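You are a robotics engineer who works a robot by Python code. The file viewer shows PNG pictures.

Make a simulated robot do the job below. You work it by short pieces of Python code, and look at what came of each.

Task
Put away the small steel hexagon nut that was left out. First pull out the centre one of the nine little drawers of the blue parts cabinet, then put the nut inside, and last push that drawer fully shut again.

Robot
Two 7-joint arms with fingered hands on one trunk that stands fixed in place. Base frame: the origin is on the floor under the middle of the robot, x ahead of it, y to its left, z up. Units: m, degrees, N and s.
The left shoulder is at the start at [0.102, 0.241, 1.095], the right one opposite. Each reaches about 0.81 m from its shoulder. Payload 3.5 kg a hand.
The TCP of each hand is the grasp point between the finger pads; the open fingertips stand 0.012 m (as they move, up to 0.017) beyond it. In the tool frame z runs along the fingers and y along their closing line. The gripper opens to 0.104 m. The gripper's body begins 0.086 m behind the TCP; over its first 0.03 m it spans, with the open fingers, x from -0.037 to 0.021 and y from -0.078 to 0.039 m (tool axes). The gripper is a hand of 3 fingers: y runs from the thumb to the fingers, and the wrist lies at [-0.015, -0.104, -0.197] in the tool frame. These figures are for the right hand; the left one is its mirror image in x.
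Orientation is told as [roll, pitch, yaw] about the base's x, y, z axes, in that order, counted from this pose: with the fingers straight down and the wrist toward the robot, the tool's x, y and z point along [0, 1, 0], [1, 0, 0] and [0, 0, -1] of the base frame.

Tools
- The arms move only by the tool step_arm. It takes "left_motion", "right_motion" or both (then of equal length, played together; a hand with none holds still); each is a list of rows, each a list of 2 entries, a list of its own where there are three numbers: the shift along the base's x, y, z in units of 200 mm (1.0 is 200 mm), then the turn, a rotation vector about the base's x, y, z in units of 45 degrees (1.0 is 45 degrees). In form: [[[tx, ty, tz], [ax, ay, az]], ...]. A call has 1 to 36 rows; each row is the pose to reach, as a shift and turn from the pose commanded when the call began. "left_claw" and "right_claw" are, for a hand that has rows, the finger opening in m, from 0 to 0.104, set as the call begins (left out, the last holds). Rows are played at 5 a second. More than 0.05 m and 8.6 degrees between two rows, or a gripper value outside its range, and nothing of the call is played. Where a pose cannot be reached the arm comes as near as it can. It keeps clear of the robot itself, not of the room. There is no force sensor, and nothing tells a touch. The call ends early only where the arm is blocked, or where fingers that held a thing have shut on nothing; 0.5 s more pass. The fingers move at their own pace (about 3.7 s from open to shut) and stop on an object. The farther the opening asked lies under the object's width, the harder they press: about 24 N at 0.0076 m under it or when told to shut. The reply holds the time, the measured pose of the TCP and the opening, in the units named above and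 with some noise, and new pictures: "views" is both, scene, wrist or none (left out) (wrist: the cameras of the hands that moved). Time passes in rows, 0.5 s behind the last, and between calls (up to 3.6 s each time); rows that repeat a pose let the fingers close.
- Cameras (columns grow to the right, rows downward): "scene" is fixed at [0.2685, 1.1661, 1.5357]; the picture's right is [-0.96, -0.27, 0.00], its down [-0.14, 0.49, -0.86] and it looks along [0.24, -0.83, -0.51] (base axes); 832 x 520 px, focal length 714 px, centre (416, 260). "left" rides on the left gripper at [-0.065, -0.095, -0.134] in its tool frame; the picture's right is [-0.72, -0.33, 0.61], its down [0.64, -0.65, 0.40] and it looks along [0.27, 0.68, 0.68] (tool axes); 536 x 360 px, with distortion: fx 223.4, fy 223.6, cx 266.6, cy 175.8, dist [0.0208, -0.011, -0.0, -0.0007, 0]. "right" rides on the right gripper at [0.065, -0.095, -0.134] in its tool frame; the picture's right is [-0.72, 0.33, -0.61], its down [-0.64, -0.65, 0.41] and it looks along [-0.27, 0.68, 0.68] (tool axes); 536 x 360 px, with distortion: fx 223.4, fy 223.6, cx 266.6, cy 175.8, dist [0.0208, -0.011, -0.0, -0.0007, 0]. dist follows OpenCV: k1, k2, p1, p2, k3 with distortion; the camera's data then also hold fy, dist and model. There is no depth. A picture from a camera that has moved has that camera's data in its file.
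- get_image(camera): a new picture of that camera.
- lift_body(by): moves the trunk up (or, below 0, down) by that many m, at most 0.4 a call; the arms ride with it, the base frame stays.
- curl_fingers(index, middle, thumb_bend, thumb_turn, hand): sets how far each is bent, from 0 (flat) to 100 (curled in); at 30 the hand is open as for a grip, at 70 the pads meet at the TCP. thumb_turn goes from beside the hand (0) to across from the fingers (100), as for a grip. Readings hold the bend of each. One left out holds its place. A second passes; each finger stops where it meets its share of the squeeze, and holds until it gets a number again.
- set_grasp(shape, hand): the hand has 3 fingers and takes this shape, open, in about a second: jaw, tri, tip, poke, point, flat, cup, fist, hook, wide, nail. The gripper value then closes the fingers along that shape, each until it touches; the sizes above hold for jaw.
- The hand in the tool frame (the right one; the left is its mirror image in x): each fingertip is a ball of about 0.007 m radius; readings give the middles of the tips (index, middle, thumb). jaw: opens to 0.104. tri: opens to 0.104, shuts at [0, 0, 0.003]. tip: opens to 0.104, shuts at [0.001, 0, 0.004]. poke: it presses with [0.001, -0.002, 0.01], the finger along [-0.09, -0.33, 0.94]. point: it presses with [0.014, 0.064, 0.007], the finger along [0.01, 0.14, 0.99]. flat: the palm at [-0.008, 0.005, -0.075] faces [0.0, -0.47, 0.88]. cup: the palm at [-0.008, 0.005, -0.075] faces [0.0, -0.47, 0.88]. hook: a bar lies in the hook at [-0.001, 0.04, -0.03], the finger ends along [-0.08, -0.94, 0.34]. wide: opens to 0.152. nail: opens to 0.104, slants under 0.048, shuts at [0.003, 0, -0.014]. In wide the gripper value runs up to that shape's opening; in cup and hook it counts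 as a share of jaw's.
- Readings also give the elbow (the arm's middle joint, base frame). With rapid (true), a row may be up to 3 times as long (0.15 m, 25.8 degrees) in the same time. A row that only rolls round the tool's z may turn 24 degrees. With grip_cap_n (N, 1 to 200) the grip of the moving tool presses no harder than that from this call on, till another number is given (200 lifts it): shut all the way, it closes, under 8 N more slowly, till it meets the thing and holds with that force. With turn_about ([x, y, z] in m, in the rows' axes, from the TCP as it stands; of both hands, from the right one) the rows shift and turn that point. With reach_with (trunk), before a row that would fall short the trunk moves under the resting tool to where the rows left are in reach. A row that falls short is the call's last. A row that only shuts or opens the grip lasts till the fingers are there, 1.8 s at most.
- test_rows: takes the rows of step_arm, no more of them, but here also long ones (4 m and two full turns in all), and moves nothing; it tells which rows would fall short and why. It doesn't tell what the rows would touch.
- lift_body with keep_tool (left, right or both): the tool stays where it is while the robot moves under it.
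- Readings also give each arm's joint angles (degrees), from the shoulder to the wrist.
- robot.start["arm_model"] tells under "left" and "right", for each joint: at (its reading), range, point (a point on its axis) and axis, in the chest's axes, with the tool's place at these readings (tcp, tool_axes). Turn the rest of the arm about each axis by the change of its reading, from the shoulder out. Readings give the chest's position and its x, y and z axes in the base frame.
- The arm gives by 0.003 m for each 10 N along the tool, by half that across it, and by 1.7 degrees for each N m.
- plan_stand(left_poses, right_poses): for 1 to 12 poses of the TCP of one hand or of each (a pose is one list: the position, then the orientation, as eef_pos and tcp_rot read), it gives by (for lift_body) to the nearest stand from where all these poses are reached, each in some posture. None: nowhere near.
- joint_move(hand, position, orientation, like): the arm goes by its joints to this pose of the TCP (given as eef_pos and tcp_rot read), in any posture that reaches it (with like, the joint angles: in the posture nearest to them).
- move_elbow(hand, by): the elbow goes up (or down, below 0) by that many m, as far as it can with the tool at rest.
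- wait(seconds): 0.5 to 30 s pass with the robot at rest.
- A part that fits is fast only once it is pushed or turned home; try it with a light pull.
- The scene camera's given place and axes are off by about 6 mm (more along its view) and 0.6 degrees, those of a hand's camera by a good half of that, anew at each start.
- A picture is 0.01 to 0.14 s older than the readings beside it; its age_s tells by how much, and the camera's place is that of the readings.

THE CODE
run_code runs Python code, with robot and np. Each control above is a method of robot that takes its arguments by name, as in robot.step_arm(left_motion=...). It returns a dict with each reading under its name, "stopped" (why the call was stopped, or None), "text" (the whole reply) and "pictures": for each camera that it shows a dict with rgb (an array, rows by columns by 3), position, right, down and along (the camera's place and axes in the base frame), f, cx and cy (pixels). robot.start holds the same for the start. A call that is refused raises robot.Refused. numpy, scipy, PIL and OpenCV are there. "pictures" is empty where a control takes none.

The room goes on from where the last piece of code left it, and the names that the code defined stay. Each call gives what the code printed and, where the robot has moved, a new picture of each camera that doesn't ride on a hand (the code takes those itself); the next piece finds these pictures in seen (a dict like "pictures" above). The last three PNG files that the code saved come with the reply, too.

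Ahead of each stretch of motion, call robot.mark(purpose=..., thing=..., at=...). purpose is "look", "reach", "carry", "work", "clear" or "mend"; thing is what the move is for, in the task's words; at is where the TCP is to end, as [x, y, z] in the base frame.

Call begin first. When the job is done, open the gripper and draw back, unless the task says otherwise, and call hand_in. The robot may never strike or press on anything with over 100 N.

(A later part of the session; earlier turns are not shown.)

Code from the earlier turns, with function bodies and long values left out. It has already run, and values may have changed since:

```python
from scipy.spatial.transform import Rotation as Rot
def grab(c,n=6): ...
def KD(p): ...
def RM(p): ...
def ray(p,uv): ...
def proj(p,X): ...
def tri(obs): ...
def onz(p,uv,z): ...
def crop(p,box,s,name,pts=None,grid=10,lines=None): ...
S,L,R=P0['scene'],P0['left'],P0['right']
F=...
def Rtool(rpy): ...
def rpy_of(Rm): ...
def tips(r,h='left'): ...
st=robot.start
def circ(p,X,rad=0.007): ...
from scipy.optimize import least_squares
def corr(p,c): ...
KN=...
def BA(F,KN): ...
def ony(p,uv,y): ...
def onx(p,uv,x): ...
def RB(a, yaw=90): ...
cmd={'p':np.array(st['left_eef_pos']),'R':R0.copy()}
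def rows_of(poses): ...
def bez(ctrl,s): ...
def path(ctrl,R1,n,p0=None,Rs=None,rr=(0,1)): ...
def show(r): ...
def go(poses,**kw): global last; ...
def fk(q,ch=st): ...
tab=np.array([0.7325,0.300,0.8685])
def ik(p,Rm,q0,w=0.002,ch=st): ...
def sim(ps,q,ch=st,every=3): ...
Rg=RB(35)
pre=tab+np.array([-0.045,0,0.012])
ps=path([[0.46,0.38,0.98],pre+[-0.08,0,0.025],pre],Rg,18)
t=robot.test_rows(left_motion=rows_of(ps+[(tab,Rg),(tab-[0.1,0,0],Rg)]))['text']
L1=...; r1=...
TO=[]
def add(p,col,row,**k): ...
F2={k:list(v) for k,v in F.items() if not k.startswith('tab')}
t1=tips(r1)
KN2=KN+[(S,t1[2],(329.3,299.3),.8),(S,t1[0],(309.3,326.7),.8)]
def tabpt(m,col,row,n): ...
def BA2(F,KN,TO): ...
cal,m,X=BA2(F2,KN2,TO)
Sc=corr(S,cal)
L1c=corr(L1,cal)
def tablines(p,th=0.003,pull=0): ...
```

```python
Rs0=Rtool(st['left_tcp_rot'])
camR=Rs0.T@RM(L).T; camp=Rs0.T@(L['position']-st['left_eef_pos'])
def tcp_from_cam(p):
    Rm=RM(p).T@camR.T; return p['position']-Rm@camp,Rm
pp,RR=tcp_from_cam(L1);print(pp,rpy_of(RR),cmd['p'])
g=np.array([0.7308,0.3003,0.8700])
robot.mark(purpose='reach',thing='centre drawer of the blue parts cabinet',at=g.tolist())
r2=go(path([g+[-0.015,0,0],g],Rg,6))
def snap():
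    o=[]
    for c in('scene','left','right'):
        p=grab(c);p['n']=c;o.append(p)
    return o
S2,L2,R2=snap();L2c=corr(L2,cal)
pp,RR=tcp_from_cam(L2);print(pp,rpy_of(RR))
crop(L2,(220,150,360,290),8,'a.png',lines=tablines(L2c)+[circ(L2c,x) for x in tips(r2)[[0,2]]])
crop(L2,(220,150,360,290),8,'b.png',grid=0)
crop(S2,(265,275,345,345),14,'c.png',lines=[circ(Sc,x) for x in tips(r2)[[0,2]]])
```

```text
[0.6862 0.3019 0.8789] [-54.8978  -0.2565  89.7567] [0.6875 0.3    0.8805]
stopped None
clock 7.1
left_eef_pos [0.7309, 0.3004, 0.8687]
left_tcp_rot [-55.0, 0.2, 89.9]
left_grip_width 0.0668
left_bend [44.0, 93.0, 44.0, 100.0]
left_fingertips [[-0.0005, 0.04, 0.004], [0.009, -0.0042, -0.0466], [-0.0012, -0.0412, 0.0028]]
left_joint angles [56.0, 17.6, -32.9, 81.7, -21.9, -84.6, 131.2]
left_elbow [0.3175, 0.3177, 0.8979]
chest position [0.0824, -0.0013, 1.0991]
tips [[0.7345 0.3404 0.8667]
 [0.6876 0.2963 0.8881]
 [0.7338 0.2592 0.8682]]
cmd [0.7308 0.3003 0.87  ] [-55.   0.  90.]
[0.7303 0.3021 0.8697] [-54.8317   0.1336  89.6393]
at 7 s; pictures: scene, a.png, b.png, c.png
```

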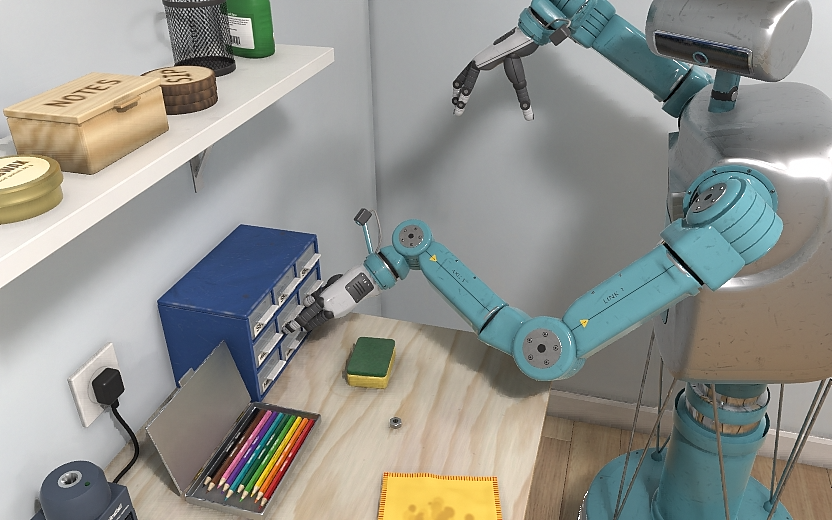

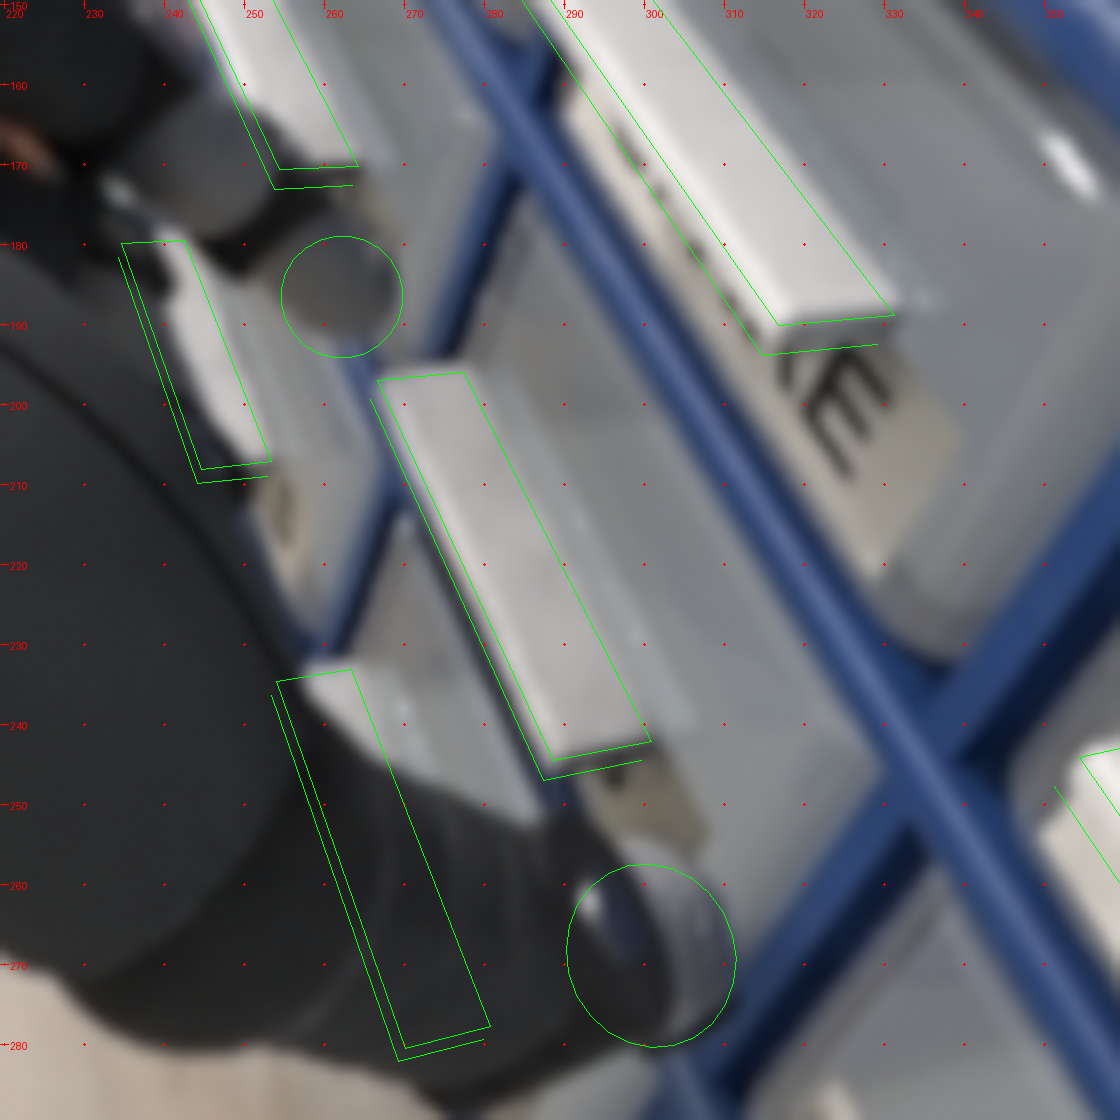

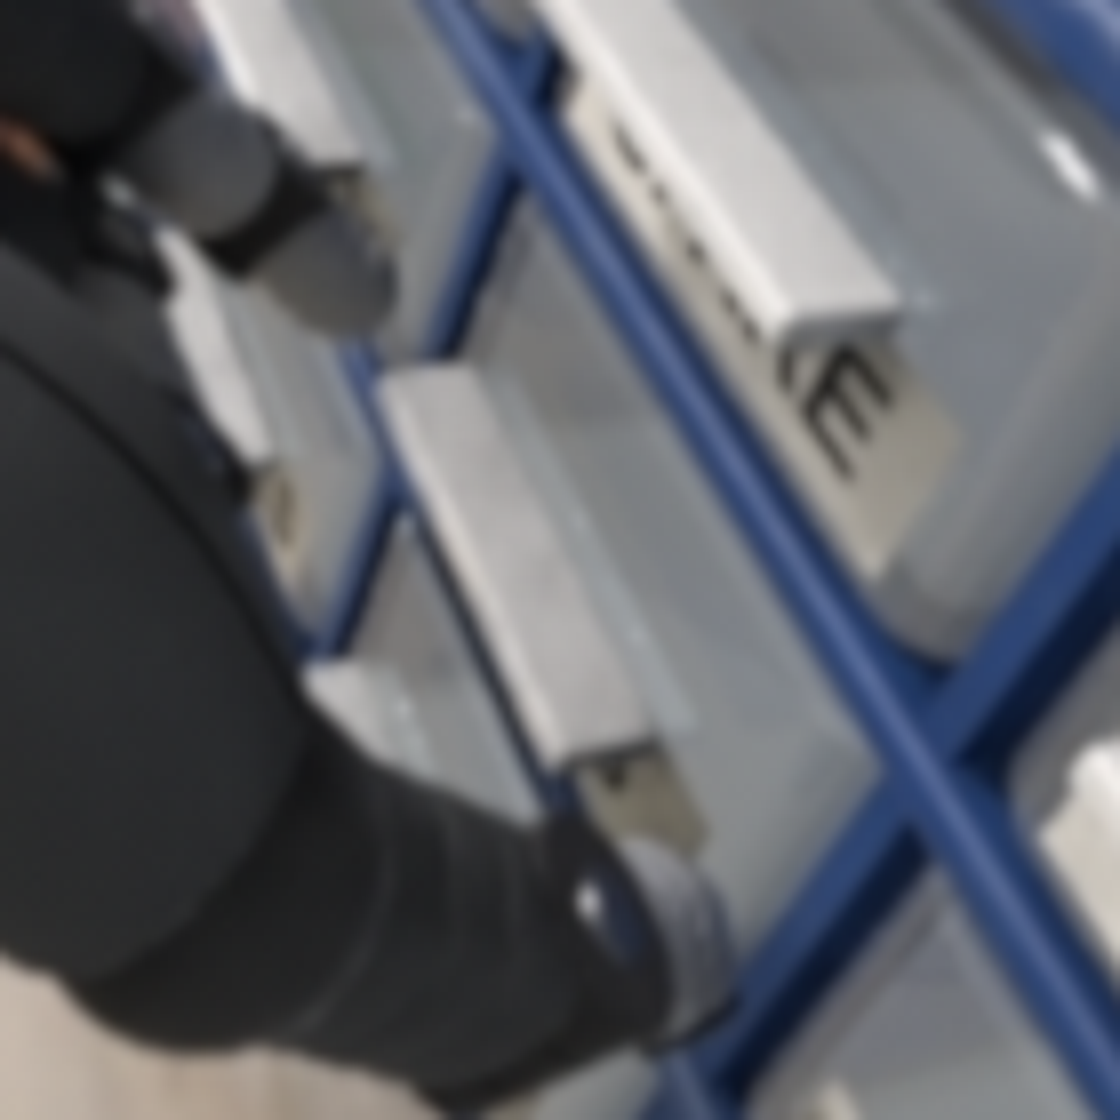

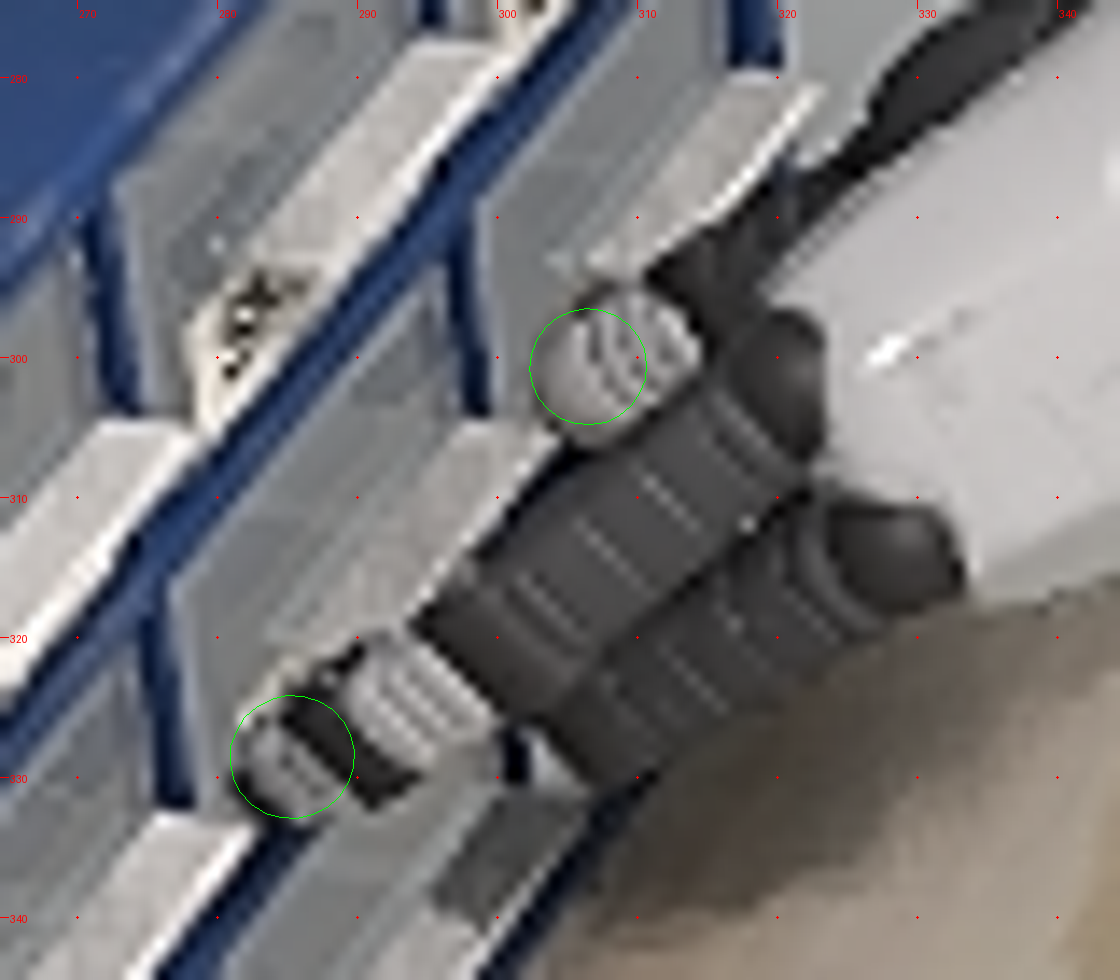

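```python
print('index',tri([(L2c,(261,184)),(Sc,(285.3,328.7))]))
print('thumb',tri([(L2c,(300,266.3)),(Sc,(306.5,301.5))]))
for n,a,b in[('OL',(267,196.8),(291,321)),('IL',(278,195.6),(285.7,320.3)),('OR',(289.3,244.3),(302.7,305)),('IR',(301,241.7),(297.7,304.3))]:
    print(n,tri([(L2c,a),(Sc,b)]))
print(ony(L2c,(261,184),.3405),ony(L2c,(300,266.3),.2595),ony(Sc,(285.3,328.7),.3405),ony(Sc,(306.5,301.5),.2595))
```

```text
index (array([0.7336, 0.3424, 0.8681]), [array([-0.1,  0. ]), array([-0., -0.])])
thumb (array([0.7336, 0.2608, 0.868 ]), [array([-0.6,  0.4]), array([-0.2, -0.2])])
OL (array([0.7321, 0.3237, 0.8706]), [array([-0.1,  0. ]), array([-0., -0.])])
IL (array([0.7421, 0.3237, 0.8705]), [array([-0.7,  0.4]), array([-0.3, -0.2])])
OR (array([0.7325, 0.2767, 0.8709]), [array([ 0.3, -0.2]), array([0.1, 0.1])])
IR (array([0.7419, 0.2768, 0.8709]), [array([-0.1,  0.1]), array([-0.1, -0. ])])
[0.7325 0.3405 0.87  ] [0.7321 0.2595 0.8715] [0.7346 0.3405 0.8665] [0.7338 0.2595 0.8668]
at 7 s; pictures: none, as the robot has not moved
```

```python
g2=cmd['p']+[0.0010,-0.0007,0.0004]
robot.mark(purpose='reach',thing='centre drawer of the blue parts cabinet',at=g2.tolist())
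r3=go([(g2,Rg)]*4,left_claw=0.036,grip_cap_n=12)
S3,L3,R3=snap();L3c=corr(L3,cal)
crop(L3,(220,150,360,290),8,'a.png')
crop(S3,(265,275,345,345),14,'c.png',lines=[circ(Sc,x) for x in tips(r3)[[0,2]]])
```

```text
stopped None
clock 8.4
left_eef_pos [0.731, 0.3009, 0.8676]
left_tcp_rot [-54.7, 0.3, 89.8]
left_grip_width 0.0418
left_bend [54.0, 95.0, 53.0, 100.0]
left_fingertips [[-0.001, 0.0266, 0.0037], [0.0097, -0.0025, -0.0506], [0.0002, -0.0291, 0.0029]]
left_joint angles [56.1, 17.5, -33.0, 81.5, -21.9, -84.5, 131.3]
left_elbow [0.3173, 0.3135, 0.8951]
chest position [0.0826, -0.0011, 1.099]
tips [[0.7347 0.3275 0.8661]
 [0.6841 0.2987 0.8889]
 [0.7331 0.2718 0.8659]]
cmd [0.7318 0.2996 0.8704] [-55.   0.  90.]
at 8 s; pictures: scene, a.png, c.png
```

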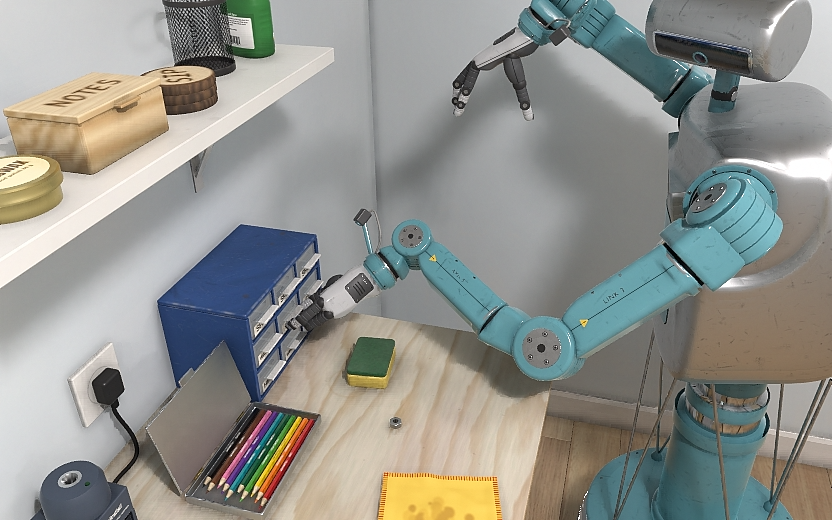

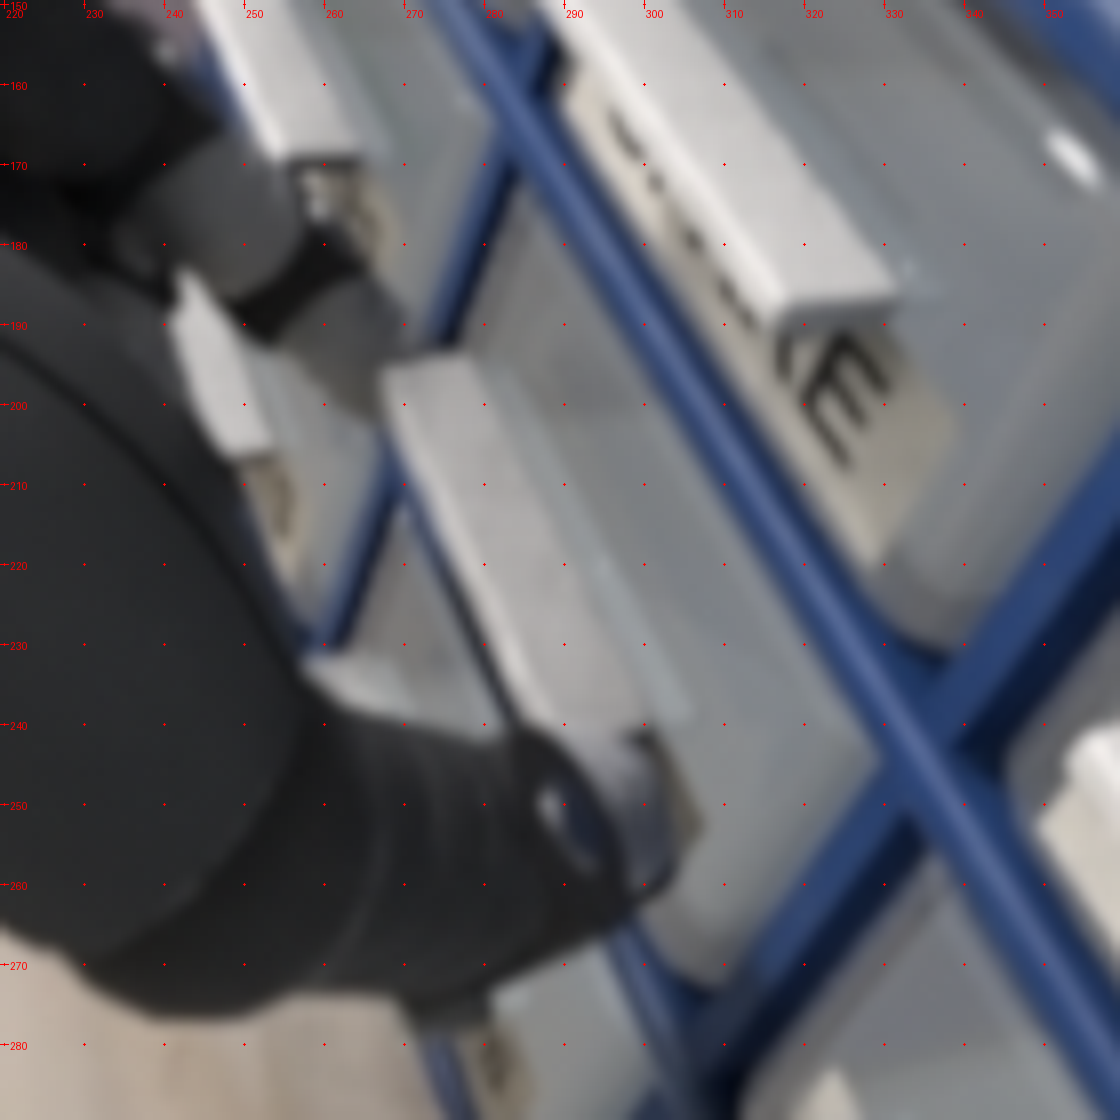

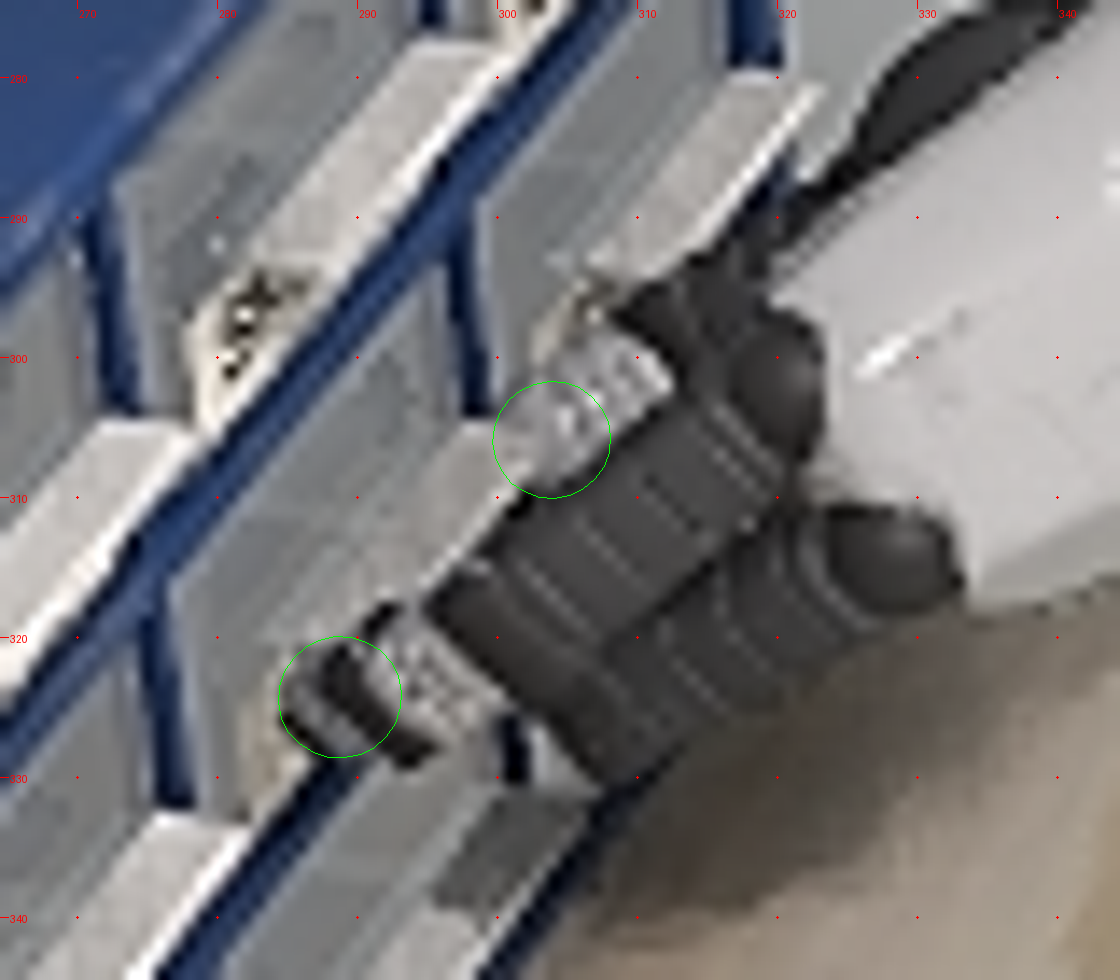

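```python
g3=cmd['p']+[-0.07,0,0]
robot.mark(purpose='work',thing='centre drawer of the blue parts cabinet',at=g3.tolist())
r4=go(path([g3],Rg,9))
S4,L4,R4=snap();L4c=corr(L4,cal)
crop(L4,(220,100,460,330),5,'a.png',lines=tablines(L4c,pull=0.07),grid=0)
crop(S4,(240,230,400,380),7,'c.png',lines=tablines(Sc,pull=0.07),grid=0)
```

```text
stopped None
clock 10.7
left_eef_pos [0.661, 0.3003, 0.8688]
left_tcp_rot [-54.8, 0.2, 89.9]
left_grip_width 0.0414
left_bend [54.0, 100.0, 53.0, 100.0]
left_fingertips [[0.0005, 0.0265, 0.0045], [0.0094, -0.0021, -0.0591], [0.0002, -0.0291, 0.0029]]
left_joint angles [45.9, 22.7, -32.1, 101.7, -22.7, -94.3, 130.2]
left_elbow [0.276, 0.3425, 0.8703]
chest position [0.0826, -0.001, 1.0996]
tips [[0.6644 0.3268 0.8657]
 [0.6073 0.2984 0.8952]
 [0.6632 0.2712 0.8671]]
cmd [0.6618 0.2996 0.8704] [-55.   0.  90.]
at 11 s; pictures: scene, a.png, c.png
```

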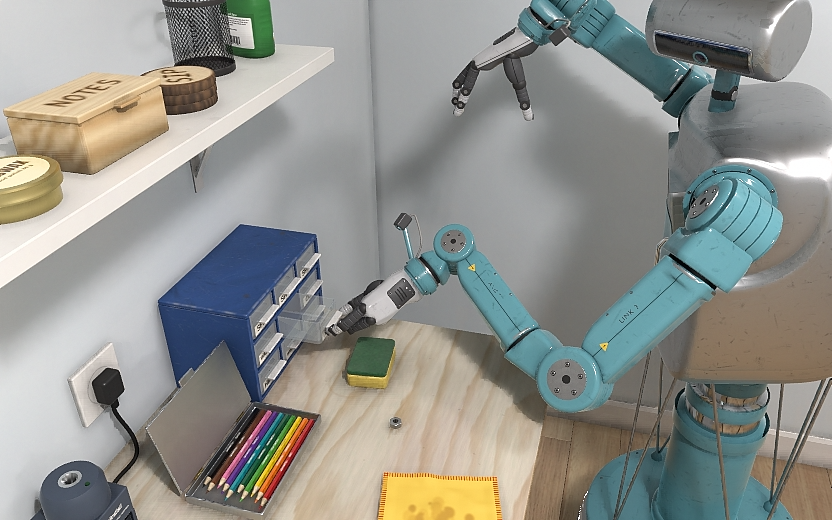

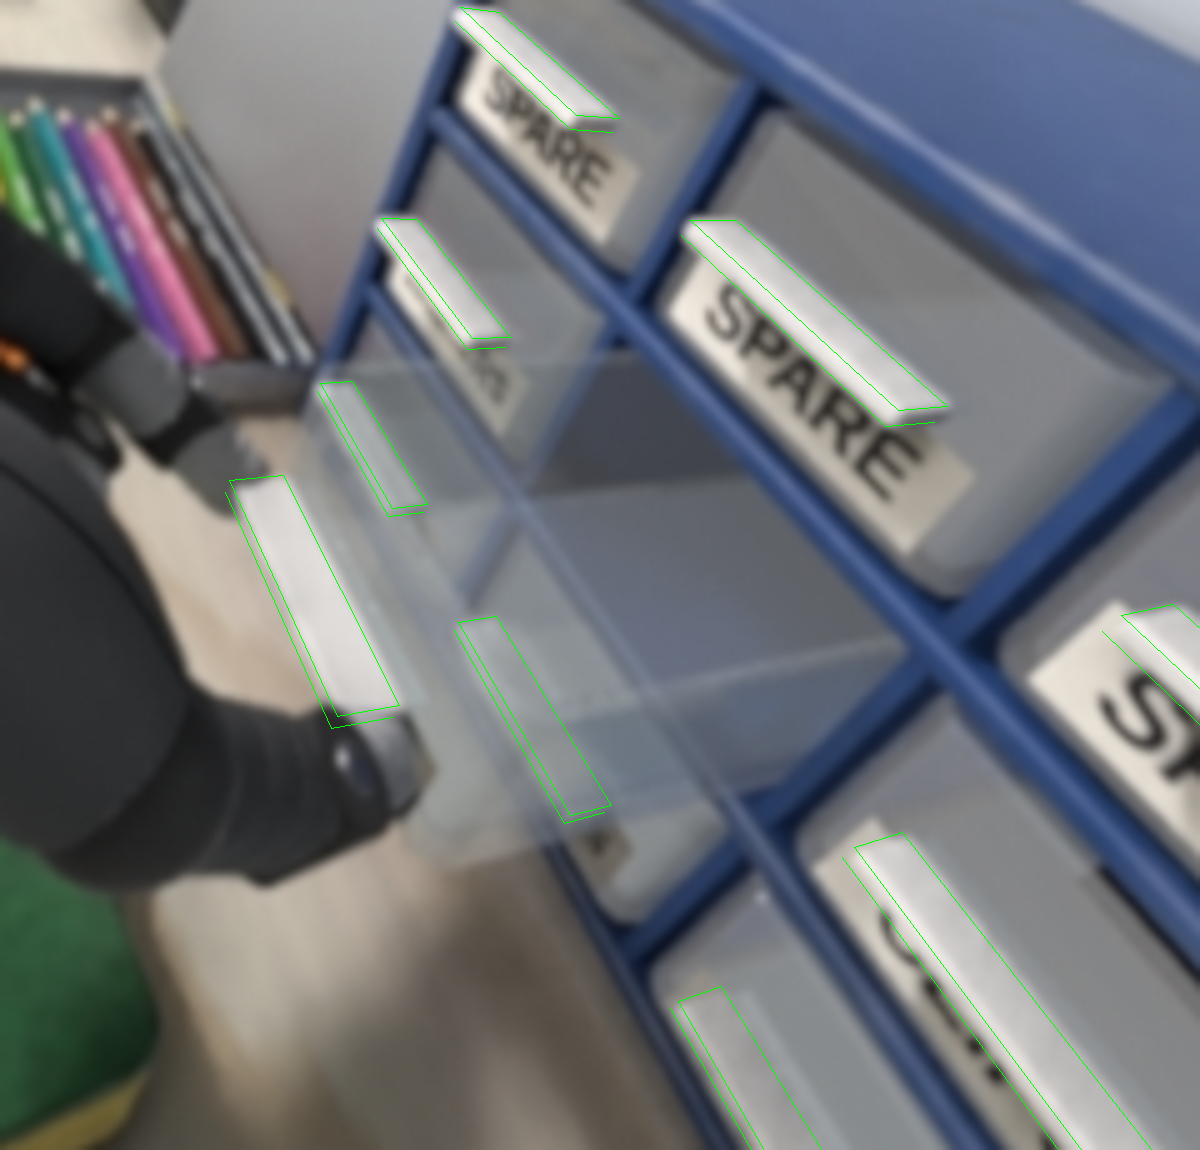

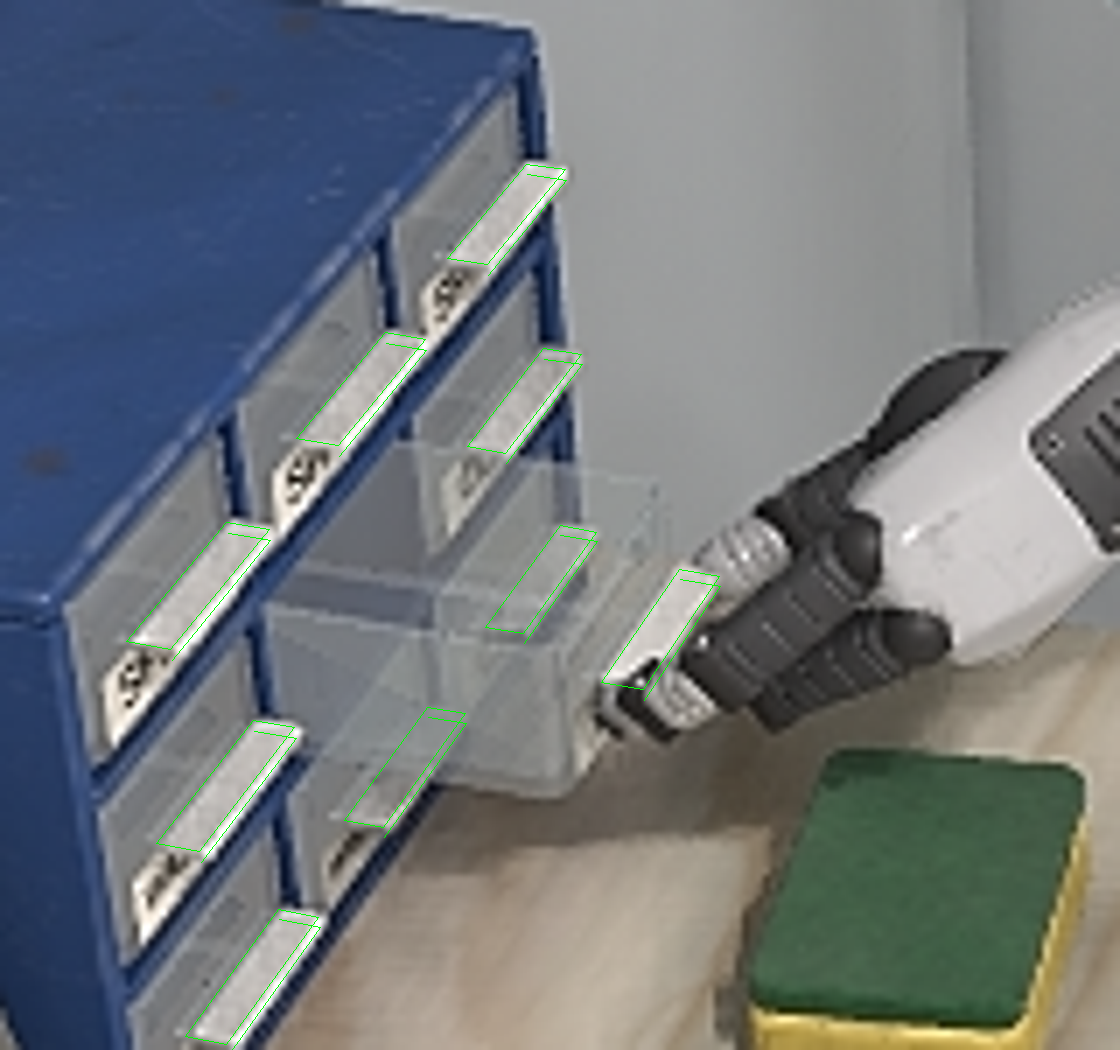

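```python
for n,uv in [('tl',(320.2,322.4)),('tr',(333.4,298.8)),('bl',(320.9,343.4))]: print(n,onx(Sc,uv,0.673))
g4=cmd['p']+[-0.022,0,0]
robot.mark(purpose='work',thing='centre drawer of the blue parts cabinet',at=g4.tolist())
r5=go(path([g4],Rg,4))
S5,L5,R5=snap();L5c=corr(L5,cal)
def drawerlines(p,pull,w=0.0375,z0=0.840,z1=0.888):
    x0=0.7421-pull;x1=0.748;y=0.3001
    Ls=[]
    for z in(z0,z1): Ls.append(proj(p,np.array([[x1,y+w,z],[x0,y+w,z],[x0,y-w,z],[x1,y-w,z]])))
    for s in(-1,1): Ls.append(proj(p,np.array([[x0,y+s*w,z0],[x0,y+s*w,z1]])))
    return Ls
crop(L5,(220,100,460,330),5,'a.png',lines=tablines(L5c,pull=0.092)+drawerlines(L5c,.092),grid=0)
crop(L5,(0,0,536,360),2,'b.png',grid=0,pts=proj(L5c,X['nut']))
crop(S5,(240,230,400,380),7,'c.png',lines=tablines(Sc,pull=0.092)+drawerlines(Sc,.092),grid=0)
```

```text
tl [0.673  0.339  0.8898]
tr [0.673  0.283  0.8983]
bl [0.673  0.3435 0.8521]
stopped None
clock 11.7
left_eef_pos [0.6382, 0.3009, 0.8682]
left_tcp_rot [-54.9, 0.3, 89.7]
left_grip_width 0.0416
left_bend [55.0, 100.0, 54.0, 100.0]
left_fingertips [[0.0004, 0.0271, 0.0036], [0.0094, -0.0021, -0.0591], [-0.0002, -0.0302, 0.0035]]
left_joint angles [43.0, 25.0, -32.3, 107.8, -22.4, -97.1, 130.6]
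left_elbow [0.2621, 0.3535, 0.8635]
chest position [0.0826, -0.0013, 1.0991]
tips [[0.6411 0.328  0.8657]
 [0.5844 0.2992 0.8945]
 [0.641  0.2707 0.8665]]
cmd [0.6398 0.2996 0.8704] [-55.   0.  90.]
at 12 s; pictures: scene, a.png, b.png, c.png
```

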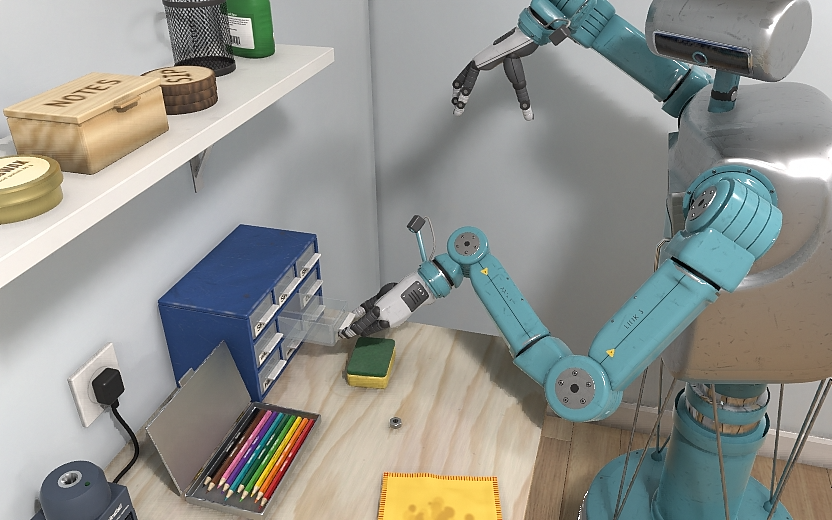

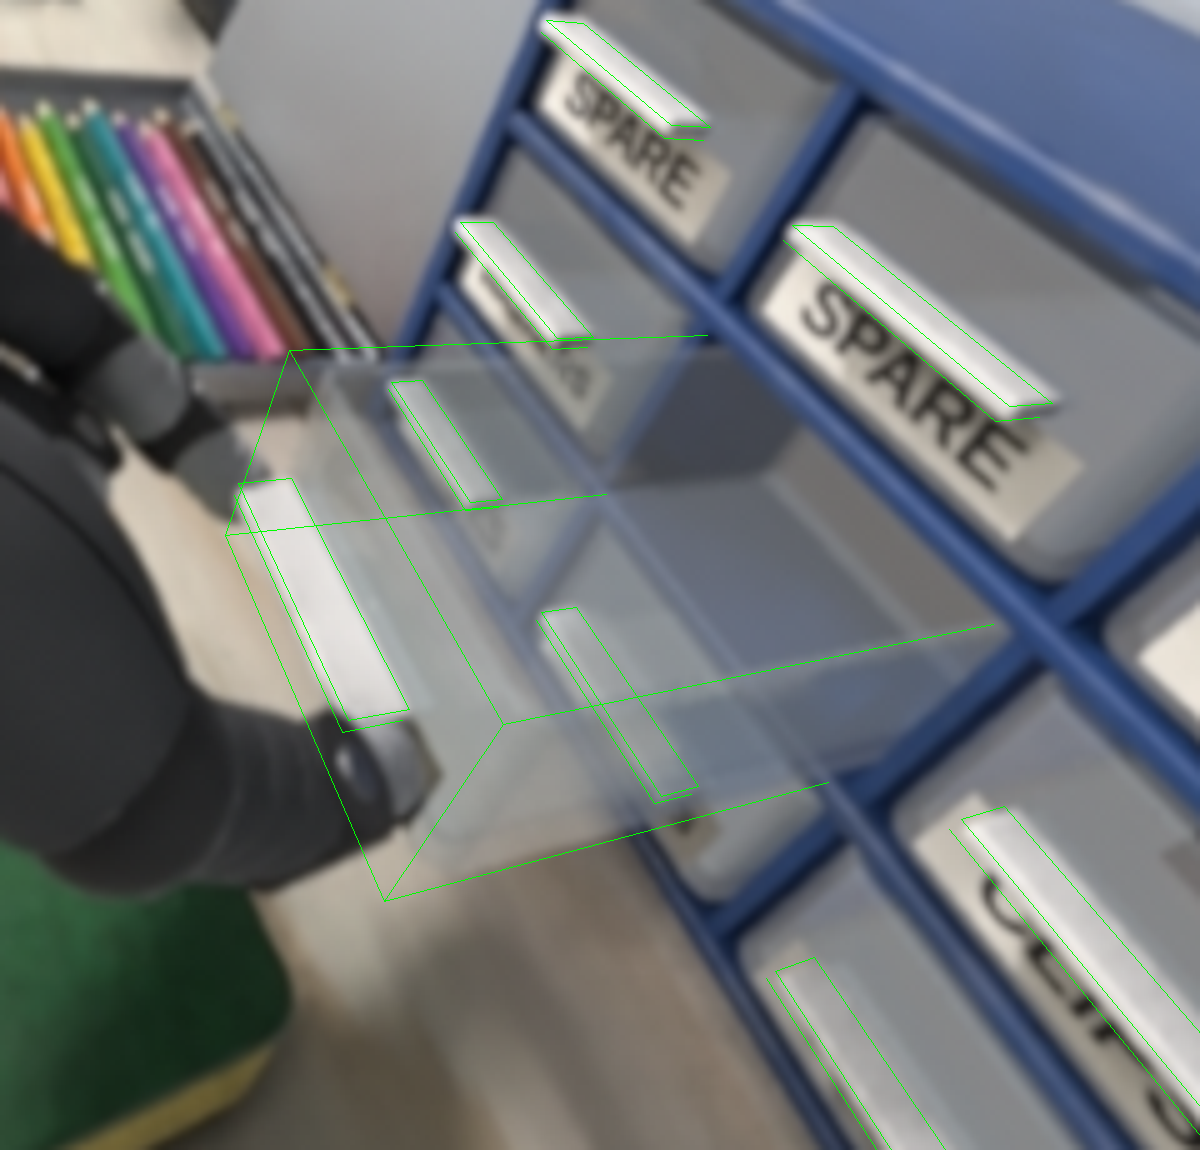

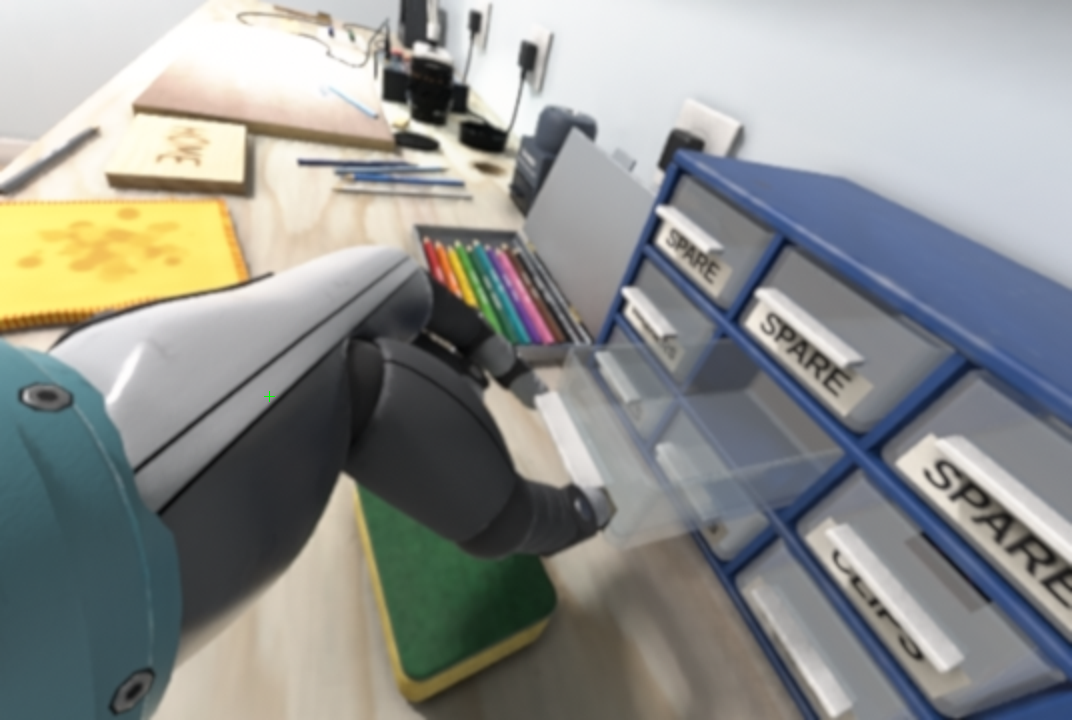

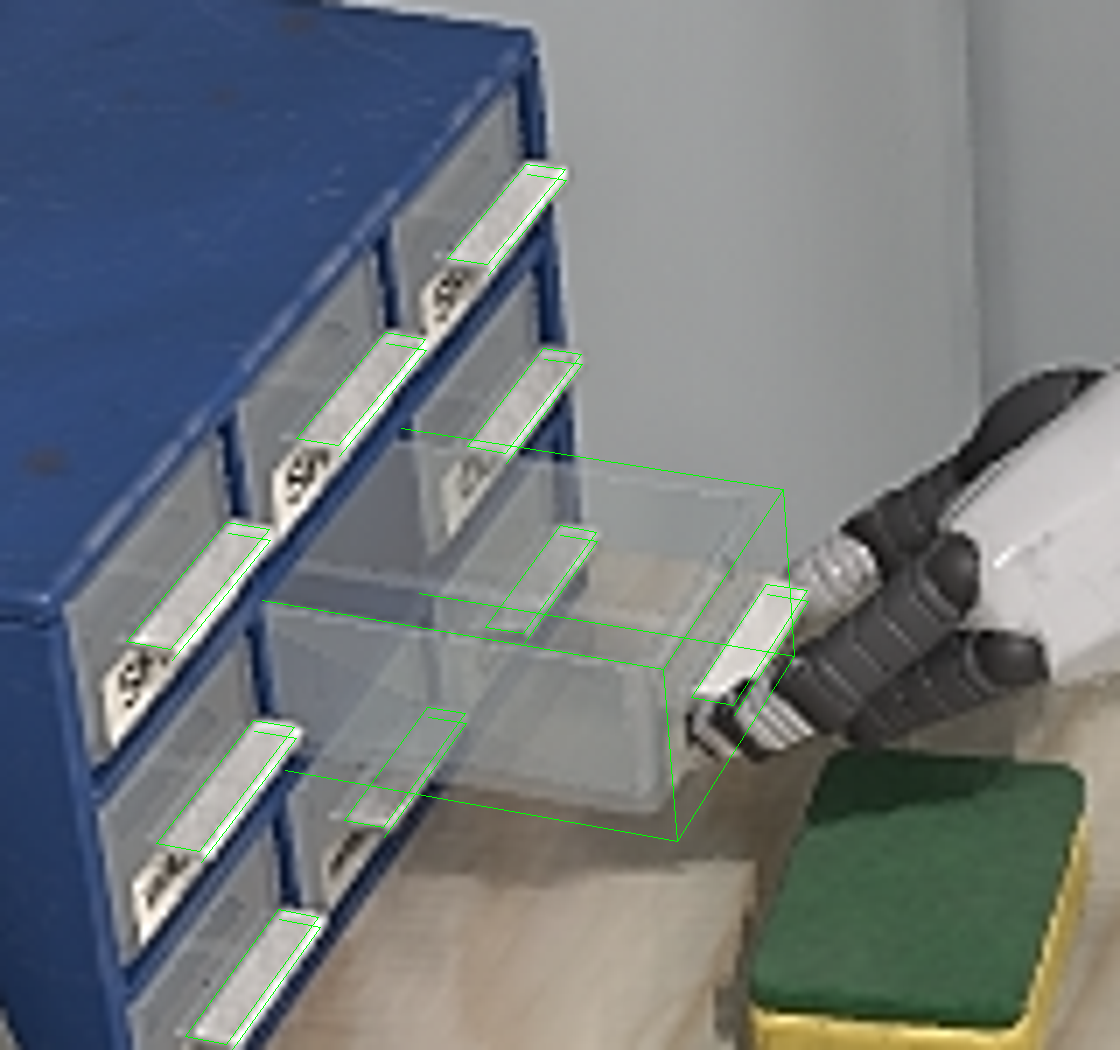

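```python
print('back wall',onz(L5c,(373.5,194.5),0.843))
print('front top left',tri([(L5c,(285,173.5)),(Sc,(330,324.5))]),'front top right',tri([(L5c,(322,244)),(Sc,(346.3,300.8))]))
nut=X['nut'].copy()
def Rd(yaw): return Rtool([0,0,yaw])
back=cmd['p']+[-0.022,0,0.004]
psA=[(cmd['p'],Rg)]*2+path([back],Rg,3)
for yaw in(18,78):
    hov=nut+[0,0,0.05]
    psB=path([back+[-0.04,0.01,0.03],hov+[0,0,0.05],hov],Rd(yaw),16,back,Rg)
    psC=path([nut+[0,0,.003]],Rd(yaw),2,hov,Rd(yaw))
    psC+=path([[nut[0],nut[1],0.95],[0.62,0.34,0.96],[0.70,0.3,0.96],[0.70,0.3,0.855]],Rd(18),8,*psC[-1])
    print(yaw,robot.test_rows(left_motion=rows_of(psA+psB+psC))['text'])
    sim(psA+psB+psC,r5['left_joint angles'],every=2)
```

```text
back wall [0.7975 0.3357 0.843 ]
front top left (array([0.658 , 0.3351, 0.8856]), [array([ 0.6, -0.3]), array([0.3, 0.2])]) front top right (array([0.657 , 0.2649, 0.8841]), [array([ 2.6, -1.1]), array([0.9, 0.8])])
18 every row is in reach
left fingertips at the last pose, as now bent (base frame): [[0.724, 0.308, 0.851], [0.695, 0.308, 0.914], [0.671, 0.291, 0.852]]
0 [0.64 0.3  0.87] [ 43.  25. -32. 107. -23. -97. 131.] 0.0 elb [0.26 0.35 0.86] wr [0.47 0.2  0.97]
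2 [0.634 0.3   0.872] [ 43.  25. -32. 109. -23. -98. 130.] 0.0 elb [0.26 0.35 0.86] wr [0.46 0.2  0.97]
4 [0.618 0.3   0.874] [  41.   26.  -32.  113.  -23. -100.  130.] 0.0 elb [0.25 0.36 0.86] wr [0.45 0.2  0.98]
6 [0.61  0.303 0.88 ] [  41.   29.  -31.  116.  -19. -100.  125.] 0.0 elb [0.25 0.37 0.87] wr [0.44 0.21 0.99]
8 [0.596 0.313 0.886] [  40.   36.  -29.  122.  -10. -100.  117.] 0.0 elb [0.24 0.4  0.88] wr [0.42 0.23 1.  ]
10 [0.577 0.333 0.89 ] [ 38.  45. -25. 126.   3. -97. 107.] 0.0 elb [0.22 0.44 0.9 ] wr [0.41 0.27 1.02]
12 [0.558 0.36  0.887] [ 35.  55. -20. 127.  18. -90.  96.] 0.0 elb [0.19 0.48 0.94] wr [0.4  0.32 1.04]
14 [0.542 0.386 0.877] [ 32.  65. -17. 125.  30. -82.  83.] 0.0 elb [0.17 0.51 0.97] wr [0.4  0.36 1.04]
16 [0.532 0.404 0.862] [ 32.  70. -18. 120.  39. -76.  69.] 0.0 elb [0.16 0.52 1.  ] wr [0.4  0.38 1.04]
18 [0.529 0.412 0.848] [ 35.  70. -20. 117.  43. -75.  57.] 0.0 elb [0.17 0.52 1.  ] wr [0.42 0.39 1.04]
20 [0.528 0.413 0.839] [ 37.  69. -23. 114.  45. -76.  50.] 0.0 elb [0.17 0.52 0.99] wr [0.42 0.4  1.04]
22 [0.528 0.413 0.792] [ 32.  66. -25. 112.  39. -70.  52.] 0.0 elb [0.17 0.51 0.98] wr [0.42 0.4  0.99]
24 [0.543 0.401 0.88 ] [ 47.  64. -24. 113.  47. -85.  48.] 0.0 elb [0.2  0.51 0.99] wr [0.44 0.38 1.08]
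26 [0.616 0.35  0.94 ] [ 71.  47. -33.  98.  41. -97.  43.] 0.0 elb [0.3  0.45 1.  ] wr [0.51 0.33 1.14]
28 [0.686 0.307 0.912] [ 77.  34. -40.  79.  33. -89.  40.] 0.0 elb [0.35 0.39 1.  ] wr [0.58 0.29 1.11]
30 [0.7   0.3   0.855] [ 73.  31. -42.  74.  30. -81.  41.] 0.0 elb [0.34 0.38 0.98] wr [0.6  0.28 1.05]
78 every row is in reach
left fingertips at the last pose, as now bent (base frame): [[0.724, 0.308, 0.851], [0.695, 0.308, 0.914], [0.671, 0.291, 0.852]]
0 [0.64 0.3  0.87] [ 43.  25. -32. 107. -23. -97. 131.] 0.0 elb [0.26 0.35 0.86] wr [0.47 0.2  0.97]
2 [0.634 0.3   0.872] [ 43.  25. -32. 109. -23. -98. 130.] 0.0 elb [0.26 0.35 0.86] wr [0.46 0.2  0.97]
4 [0.618 0.3   0.874] [  41.   26.  -32.  113.  -23. -100.  130.] 0.0 elb [0.25 0.36 0.86] wr [0.45 0.2  0.98]
6 [0.61  0.303 0.88 ] [  42.   27.  -31.  115.  -20. -104.  126.] 0.0 elb [0.26 0.36 0.86] wr [0.44 0.2  0.99]
8 [0.596 0.313 0.886] [  43.   29.  -29.  118.  -14. -109.  120.] 0.0 elb [0.26 0.37 0.87] wr [0.44 0.21 1.01]
10 [0.577 0.333 0.89 ] [  45.   32.  -26.  119.   -7. -115.  112.] 0.0 elb [0.26 0.39 0.88] wr [0.44 0.23 1.04]
12 [0.558 0.36  0.887] [  40.   16.   -6.  119.  -22. -115.   80.] 0.0 elb [0.26 0.32 0.85] wr [0.44 0.26 1.05]
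14 [0.542 0.386 0.877] [  41.    9.    4.  116.  -29. -115.   62.] 0.0 elb [0.27 0.29 0.85] wr [0.45 0.29 1.06]
16 [0.532 0.404 0.862] [  43.    7.    8.  112.  -33. -115.   51.] 0.0 elb [0.28 0.28 0.85] wr [0.47 0.31 1.05]
18 [0.529 0.412 0.848] [  44.    7.    9.  107.  -36. -115.   47.] 0.0 elb [0.28 0.28 0.85] wr [0.48 0.31 1.04]
20 [0.528 0.413 0.839] [  45.    6.    9.  104.  -37. -115.   45.] 0.0 elb [0.28 0.28 0.85] wr [0.49 0.31 1.04]
22 [0.528 0.413 0.792] [  39.    5.   10.  102.  -36. -108.   49.] 0.0 elb [0.26 0.27 0.84] wr [0.49 0.31 0.99]
24 [0.543 0.401 0.88 ] [  50.    4.   10.  106.  -36. -115.   32.] 0.0 elb [0.3  0.27 0.87] wr [0.49 0.31 1.08]
26 [0.616 0.35  0.94 ] [  64.    1.    8.   94.  -31. -111.   21.] 0.0 elb [0.35 0.25 0.93] wr [0.54 0.28 1.14]
28 [0.686 0.307 0.912] [ 68.  -1.   7.  78. -20. -97.  14.] 0.0 elb [0.36 0.24 0.94] wr [0.59 0.27 1.11]
30 [0.7   0.3   0.855] [ 63.   0.   8.  74. -13. -87.   7.] 0.0 elb [0.35 0.24 0.92] wr [0.6  0.28 1.05]
at 12 s; pictures: scene
```

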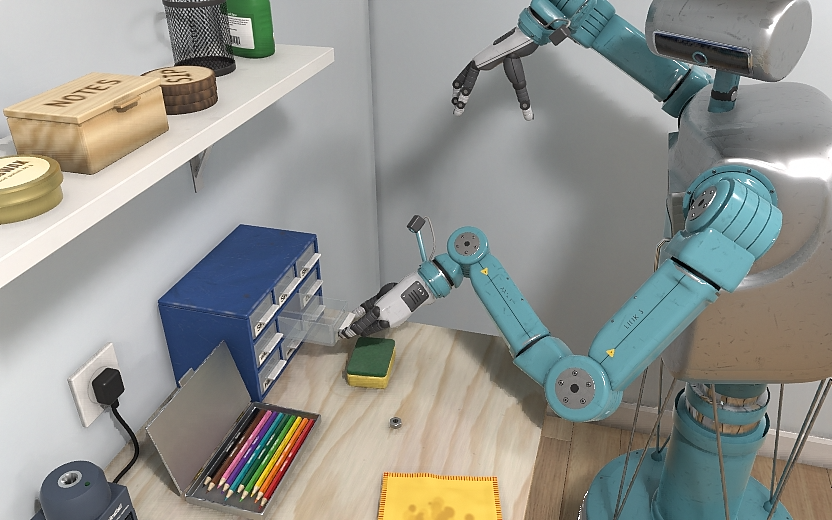

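```python
robot.mark(purpose='clear',thing='centre drawer of the blue parts cabinet',at=back.tolist())
r6=go([(cmd['p'].copy(),Rg)]*2+path([back],Rg,3),left_claw=0.06)
if not r6['stopped']:
    hov=nut+[0,0,0.045]
    robot.mark(purpose='reach',thing='small steel hexagon nut',at=hov.tolist())
    r7=go(path([back+[-0.04,0.01,0.025],hov+[0,0,0.05],hov],Rd(18),15),left_claw=0.032)
    S7,L7,R7=snap();L7c=corr(L7,cal)
    crop(L7,(250,180,340,270),12,'a.png',pts=proj(L7c,nut),lines=[circ(L7c,x) for x in tips(r7)[[0,2]]])
    crop(L7,(0,0,536,360),2,'b.png',grid=0,lines=tablines(L7c,pull=0.092))
    crop(S7,(270,270,470,440),6,'c.png',lines=tablines(Sc,pull=0.092)+[circ(Sc,x) for x in tips(r7)[[0,2]]])
```

```text
stopped None
clock 14.2
left_eef_pos [0.6189, 0.3002, 0.8734]
left_tcp_rot [-54.9, 0.1, 89.8]
left_grip_width 0.0594
left_bend [47.0, 93.0, 47.0, 100.0]
left_fingertips [[-0.0009, 0.0367, 0.004], [0.0093, -0.0044, -0.0477], [-0.0002, -0.0385, 0.0033]]
left_joint angles [40.7, 26.0, -31.9, 113.0, -23.2, -99.9, 129.7]
left_elbow [0.2513, 0.3579, 0.8621]
chest position [0.0824, -0.0013, 1.0991]
tips [[0.6228 0.3369 0.8718]
 [0.5745 0.296  0.8932]
 [0.6216 0.2617 0.8717]]
cmd [0.6178 0.2996 0.8744] [-55.   0.  90.]
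stopped None
clock 17.5
left_eef_pos [0.5264, 0.4127, 0.8326]
left_tcp_rot [0.0, 0.0, 18.0]
left_grip_width 0.0327
left_bend [57.0, 93.0, 59.0, 100.0]
left_fingertips [[-0.001, 0.0231, 0.0046], [0.0095, -0.0042, -0.047], [-0.0002, -0.0234, 0.004]]
left_joint angles [36.6, 68.9, -23.8, 114.7, 44.3, -74.8, 51.5]
left_elbow [0.1753, 0.5197, 0.9967]
chest position [0.0824, -0.0013, 1.0992]
tips [[0.5487 0.4189 0.828 ]
 [0.5195 0.4204 0.8796]
 [0.5042 0.4053 0.8286]]
cmd [0.528  0.4133 0.8336] [-0. -0. 18.]
at 18 s; pictures: scene, a.png, b.png, c.png
```

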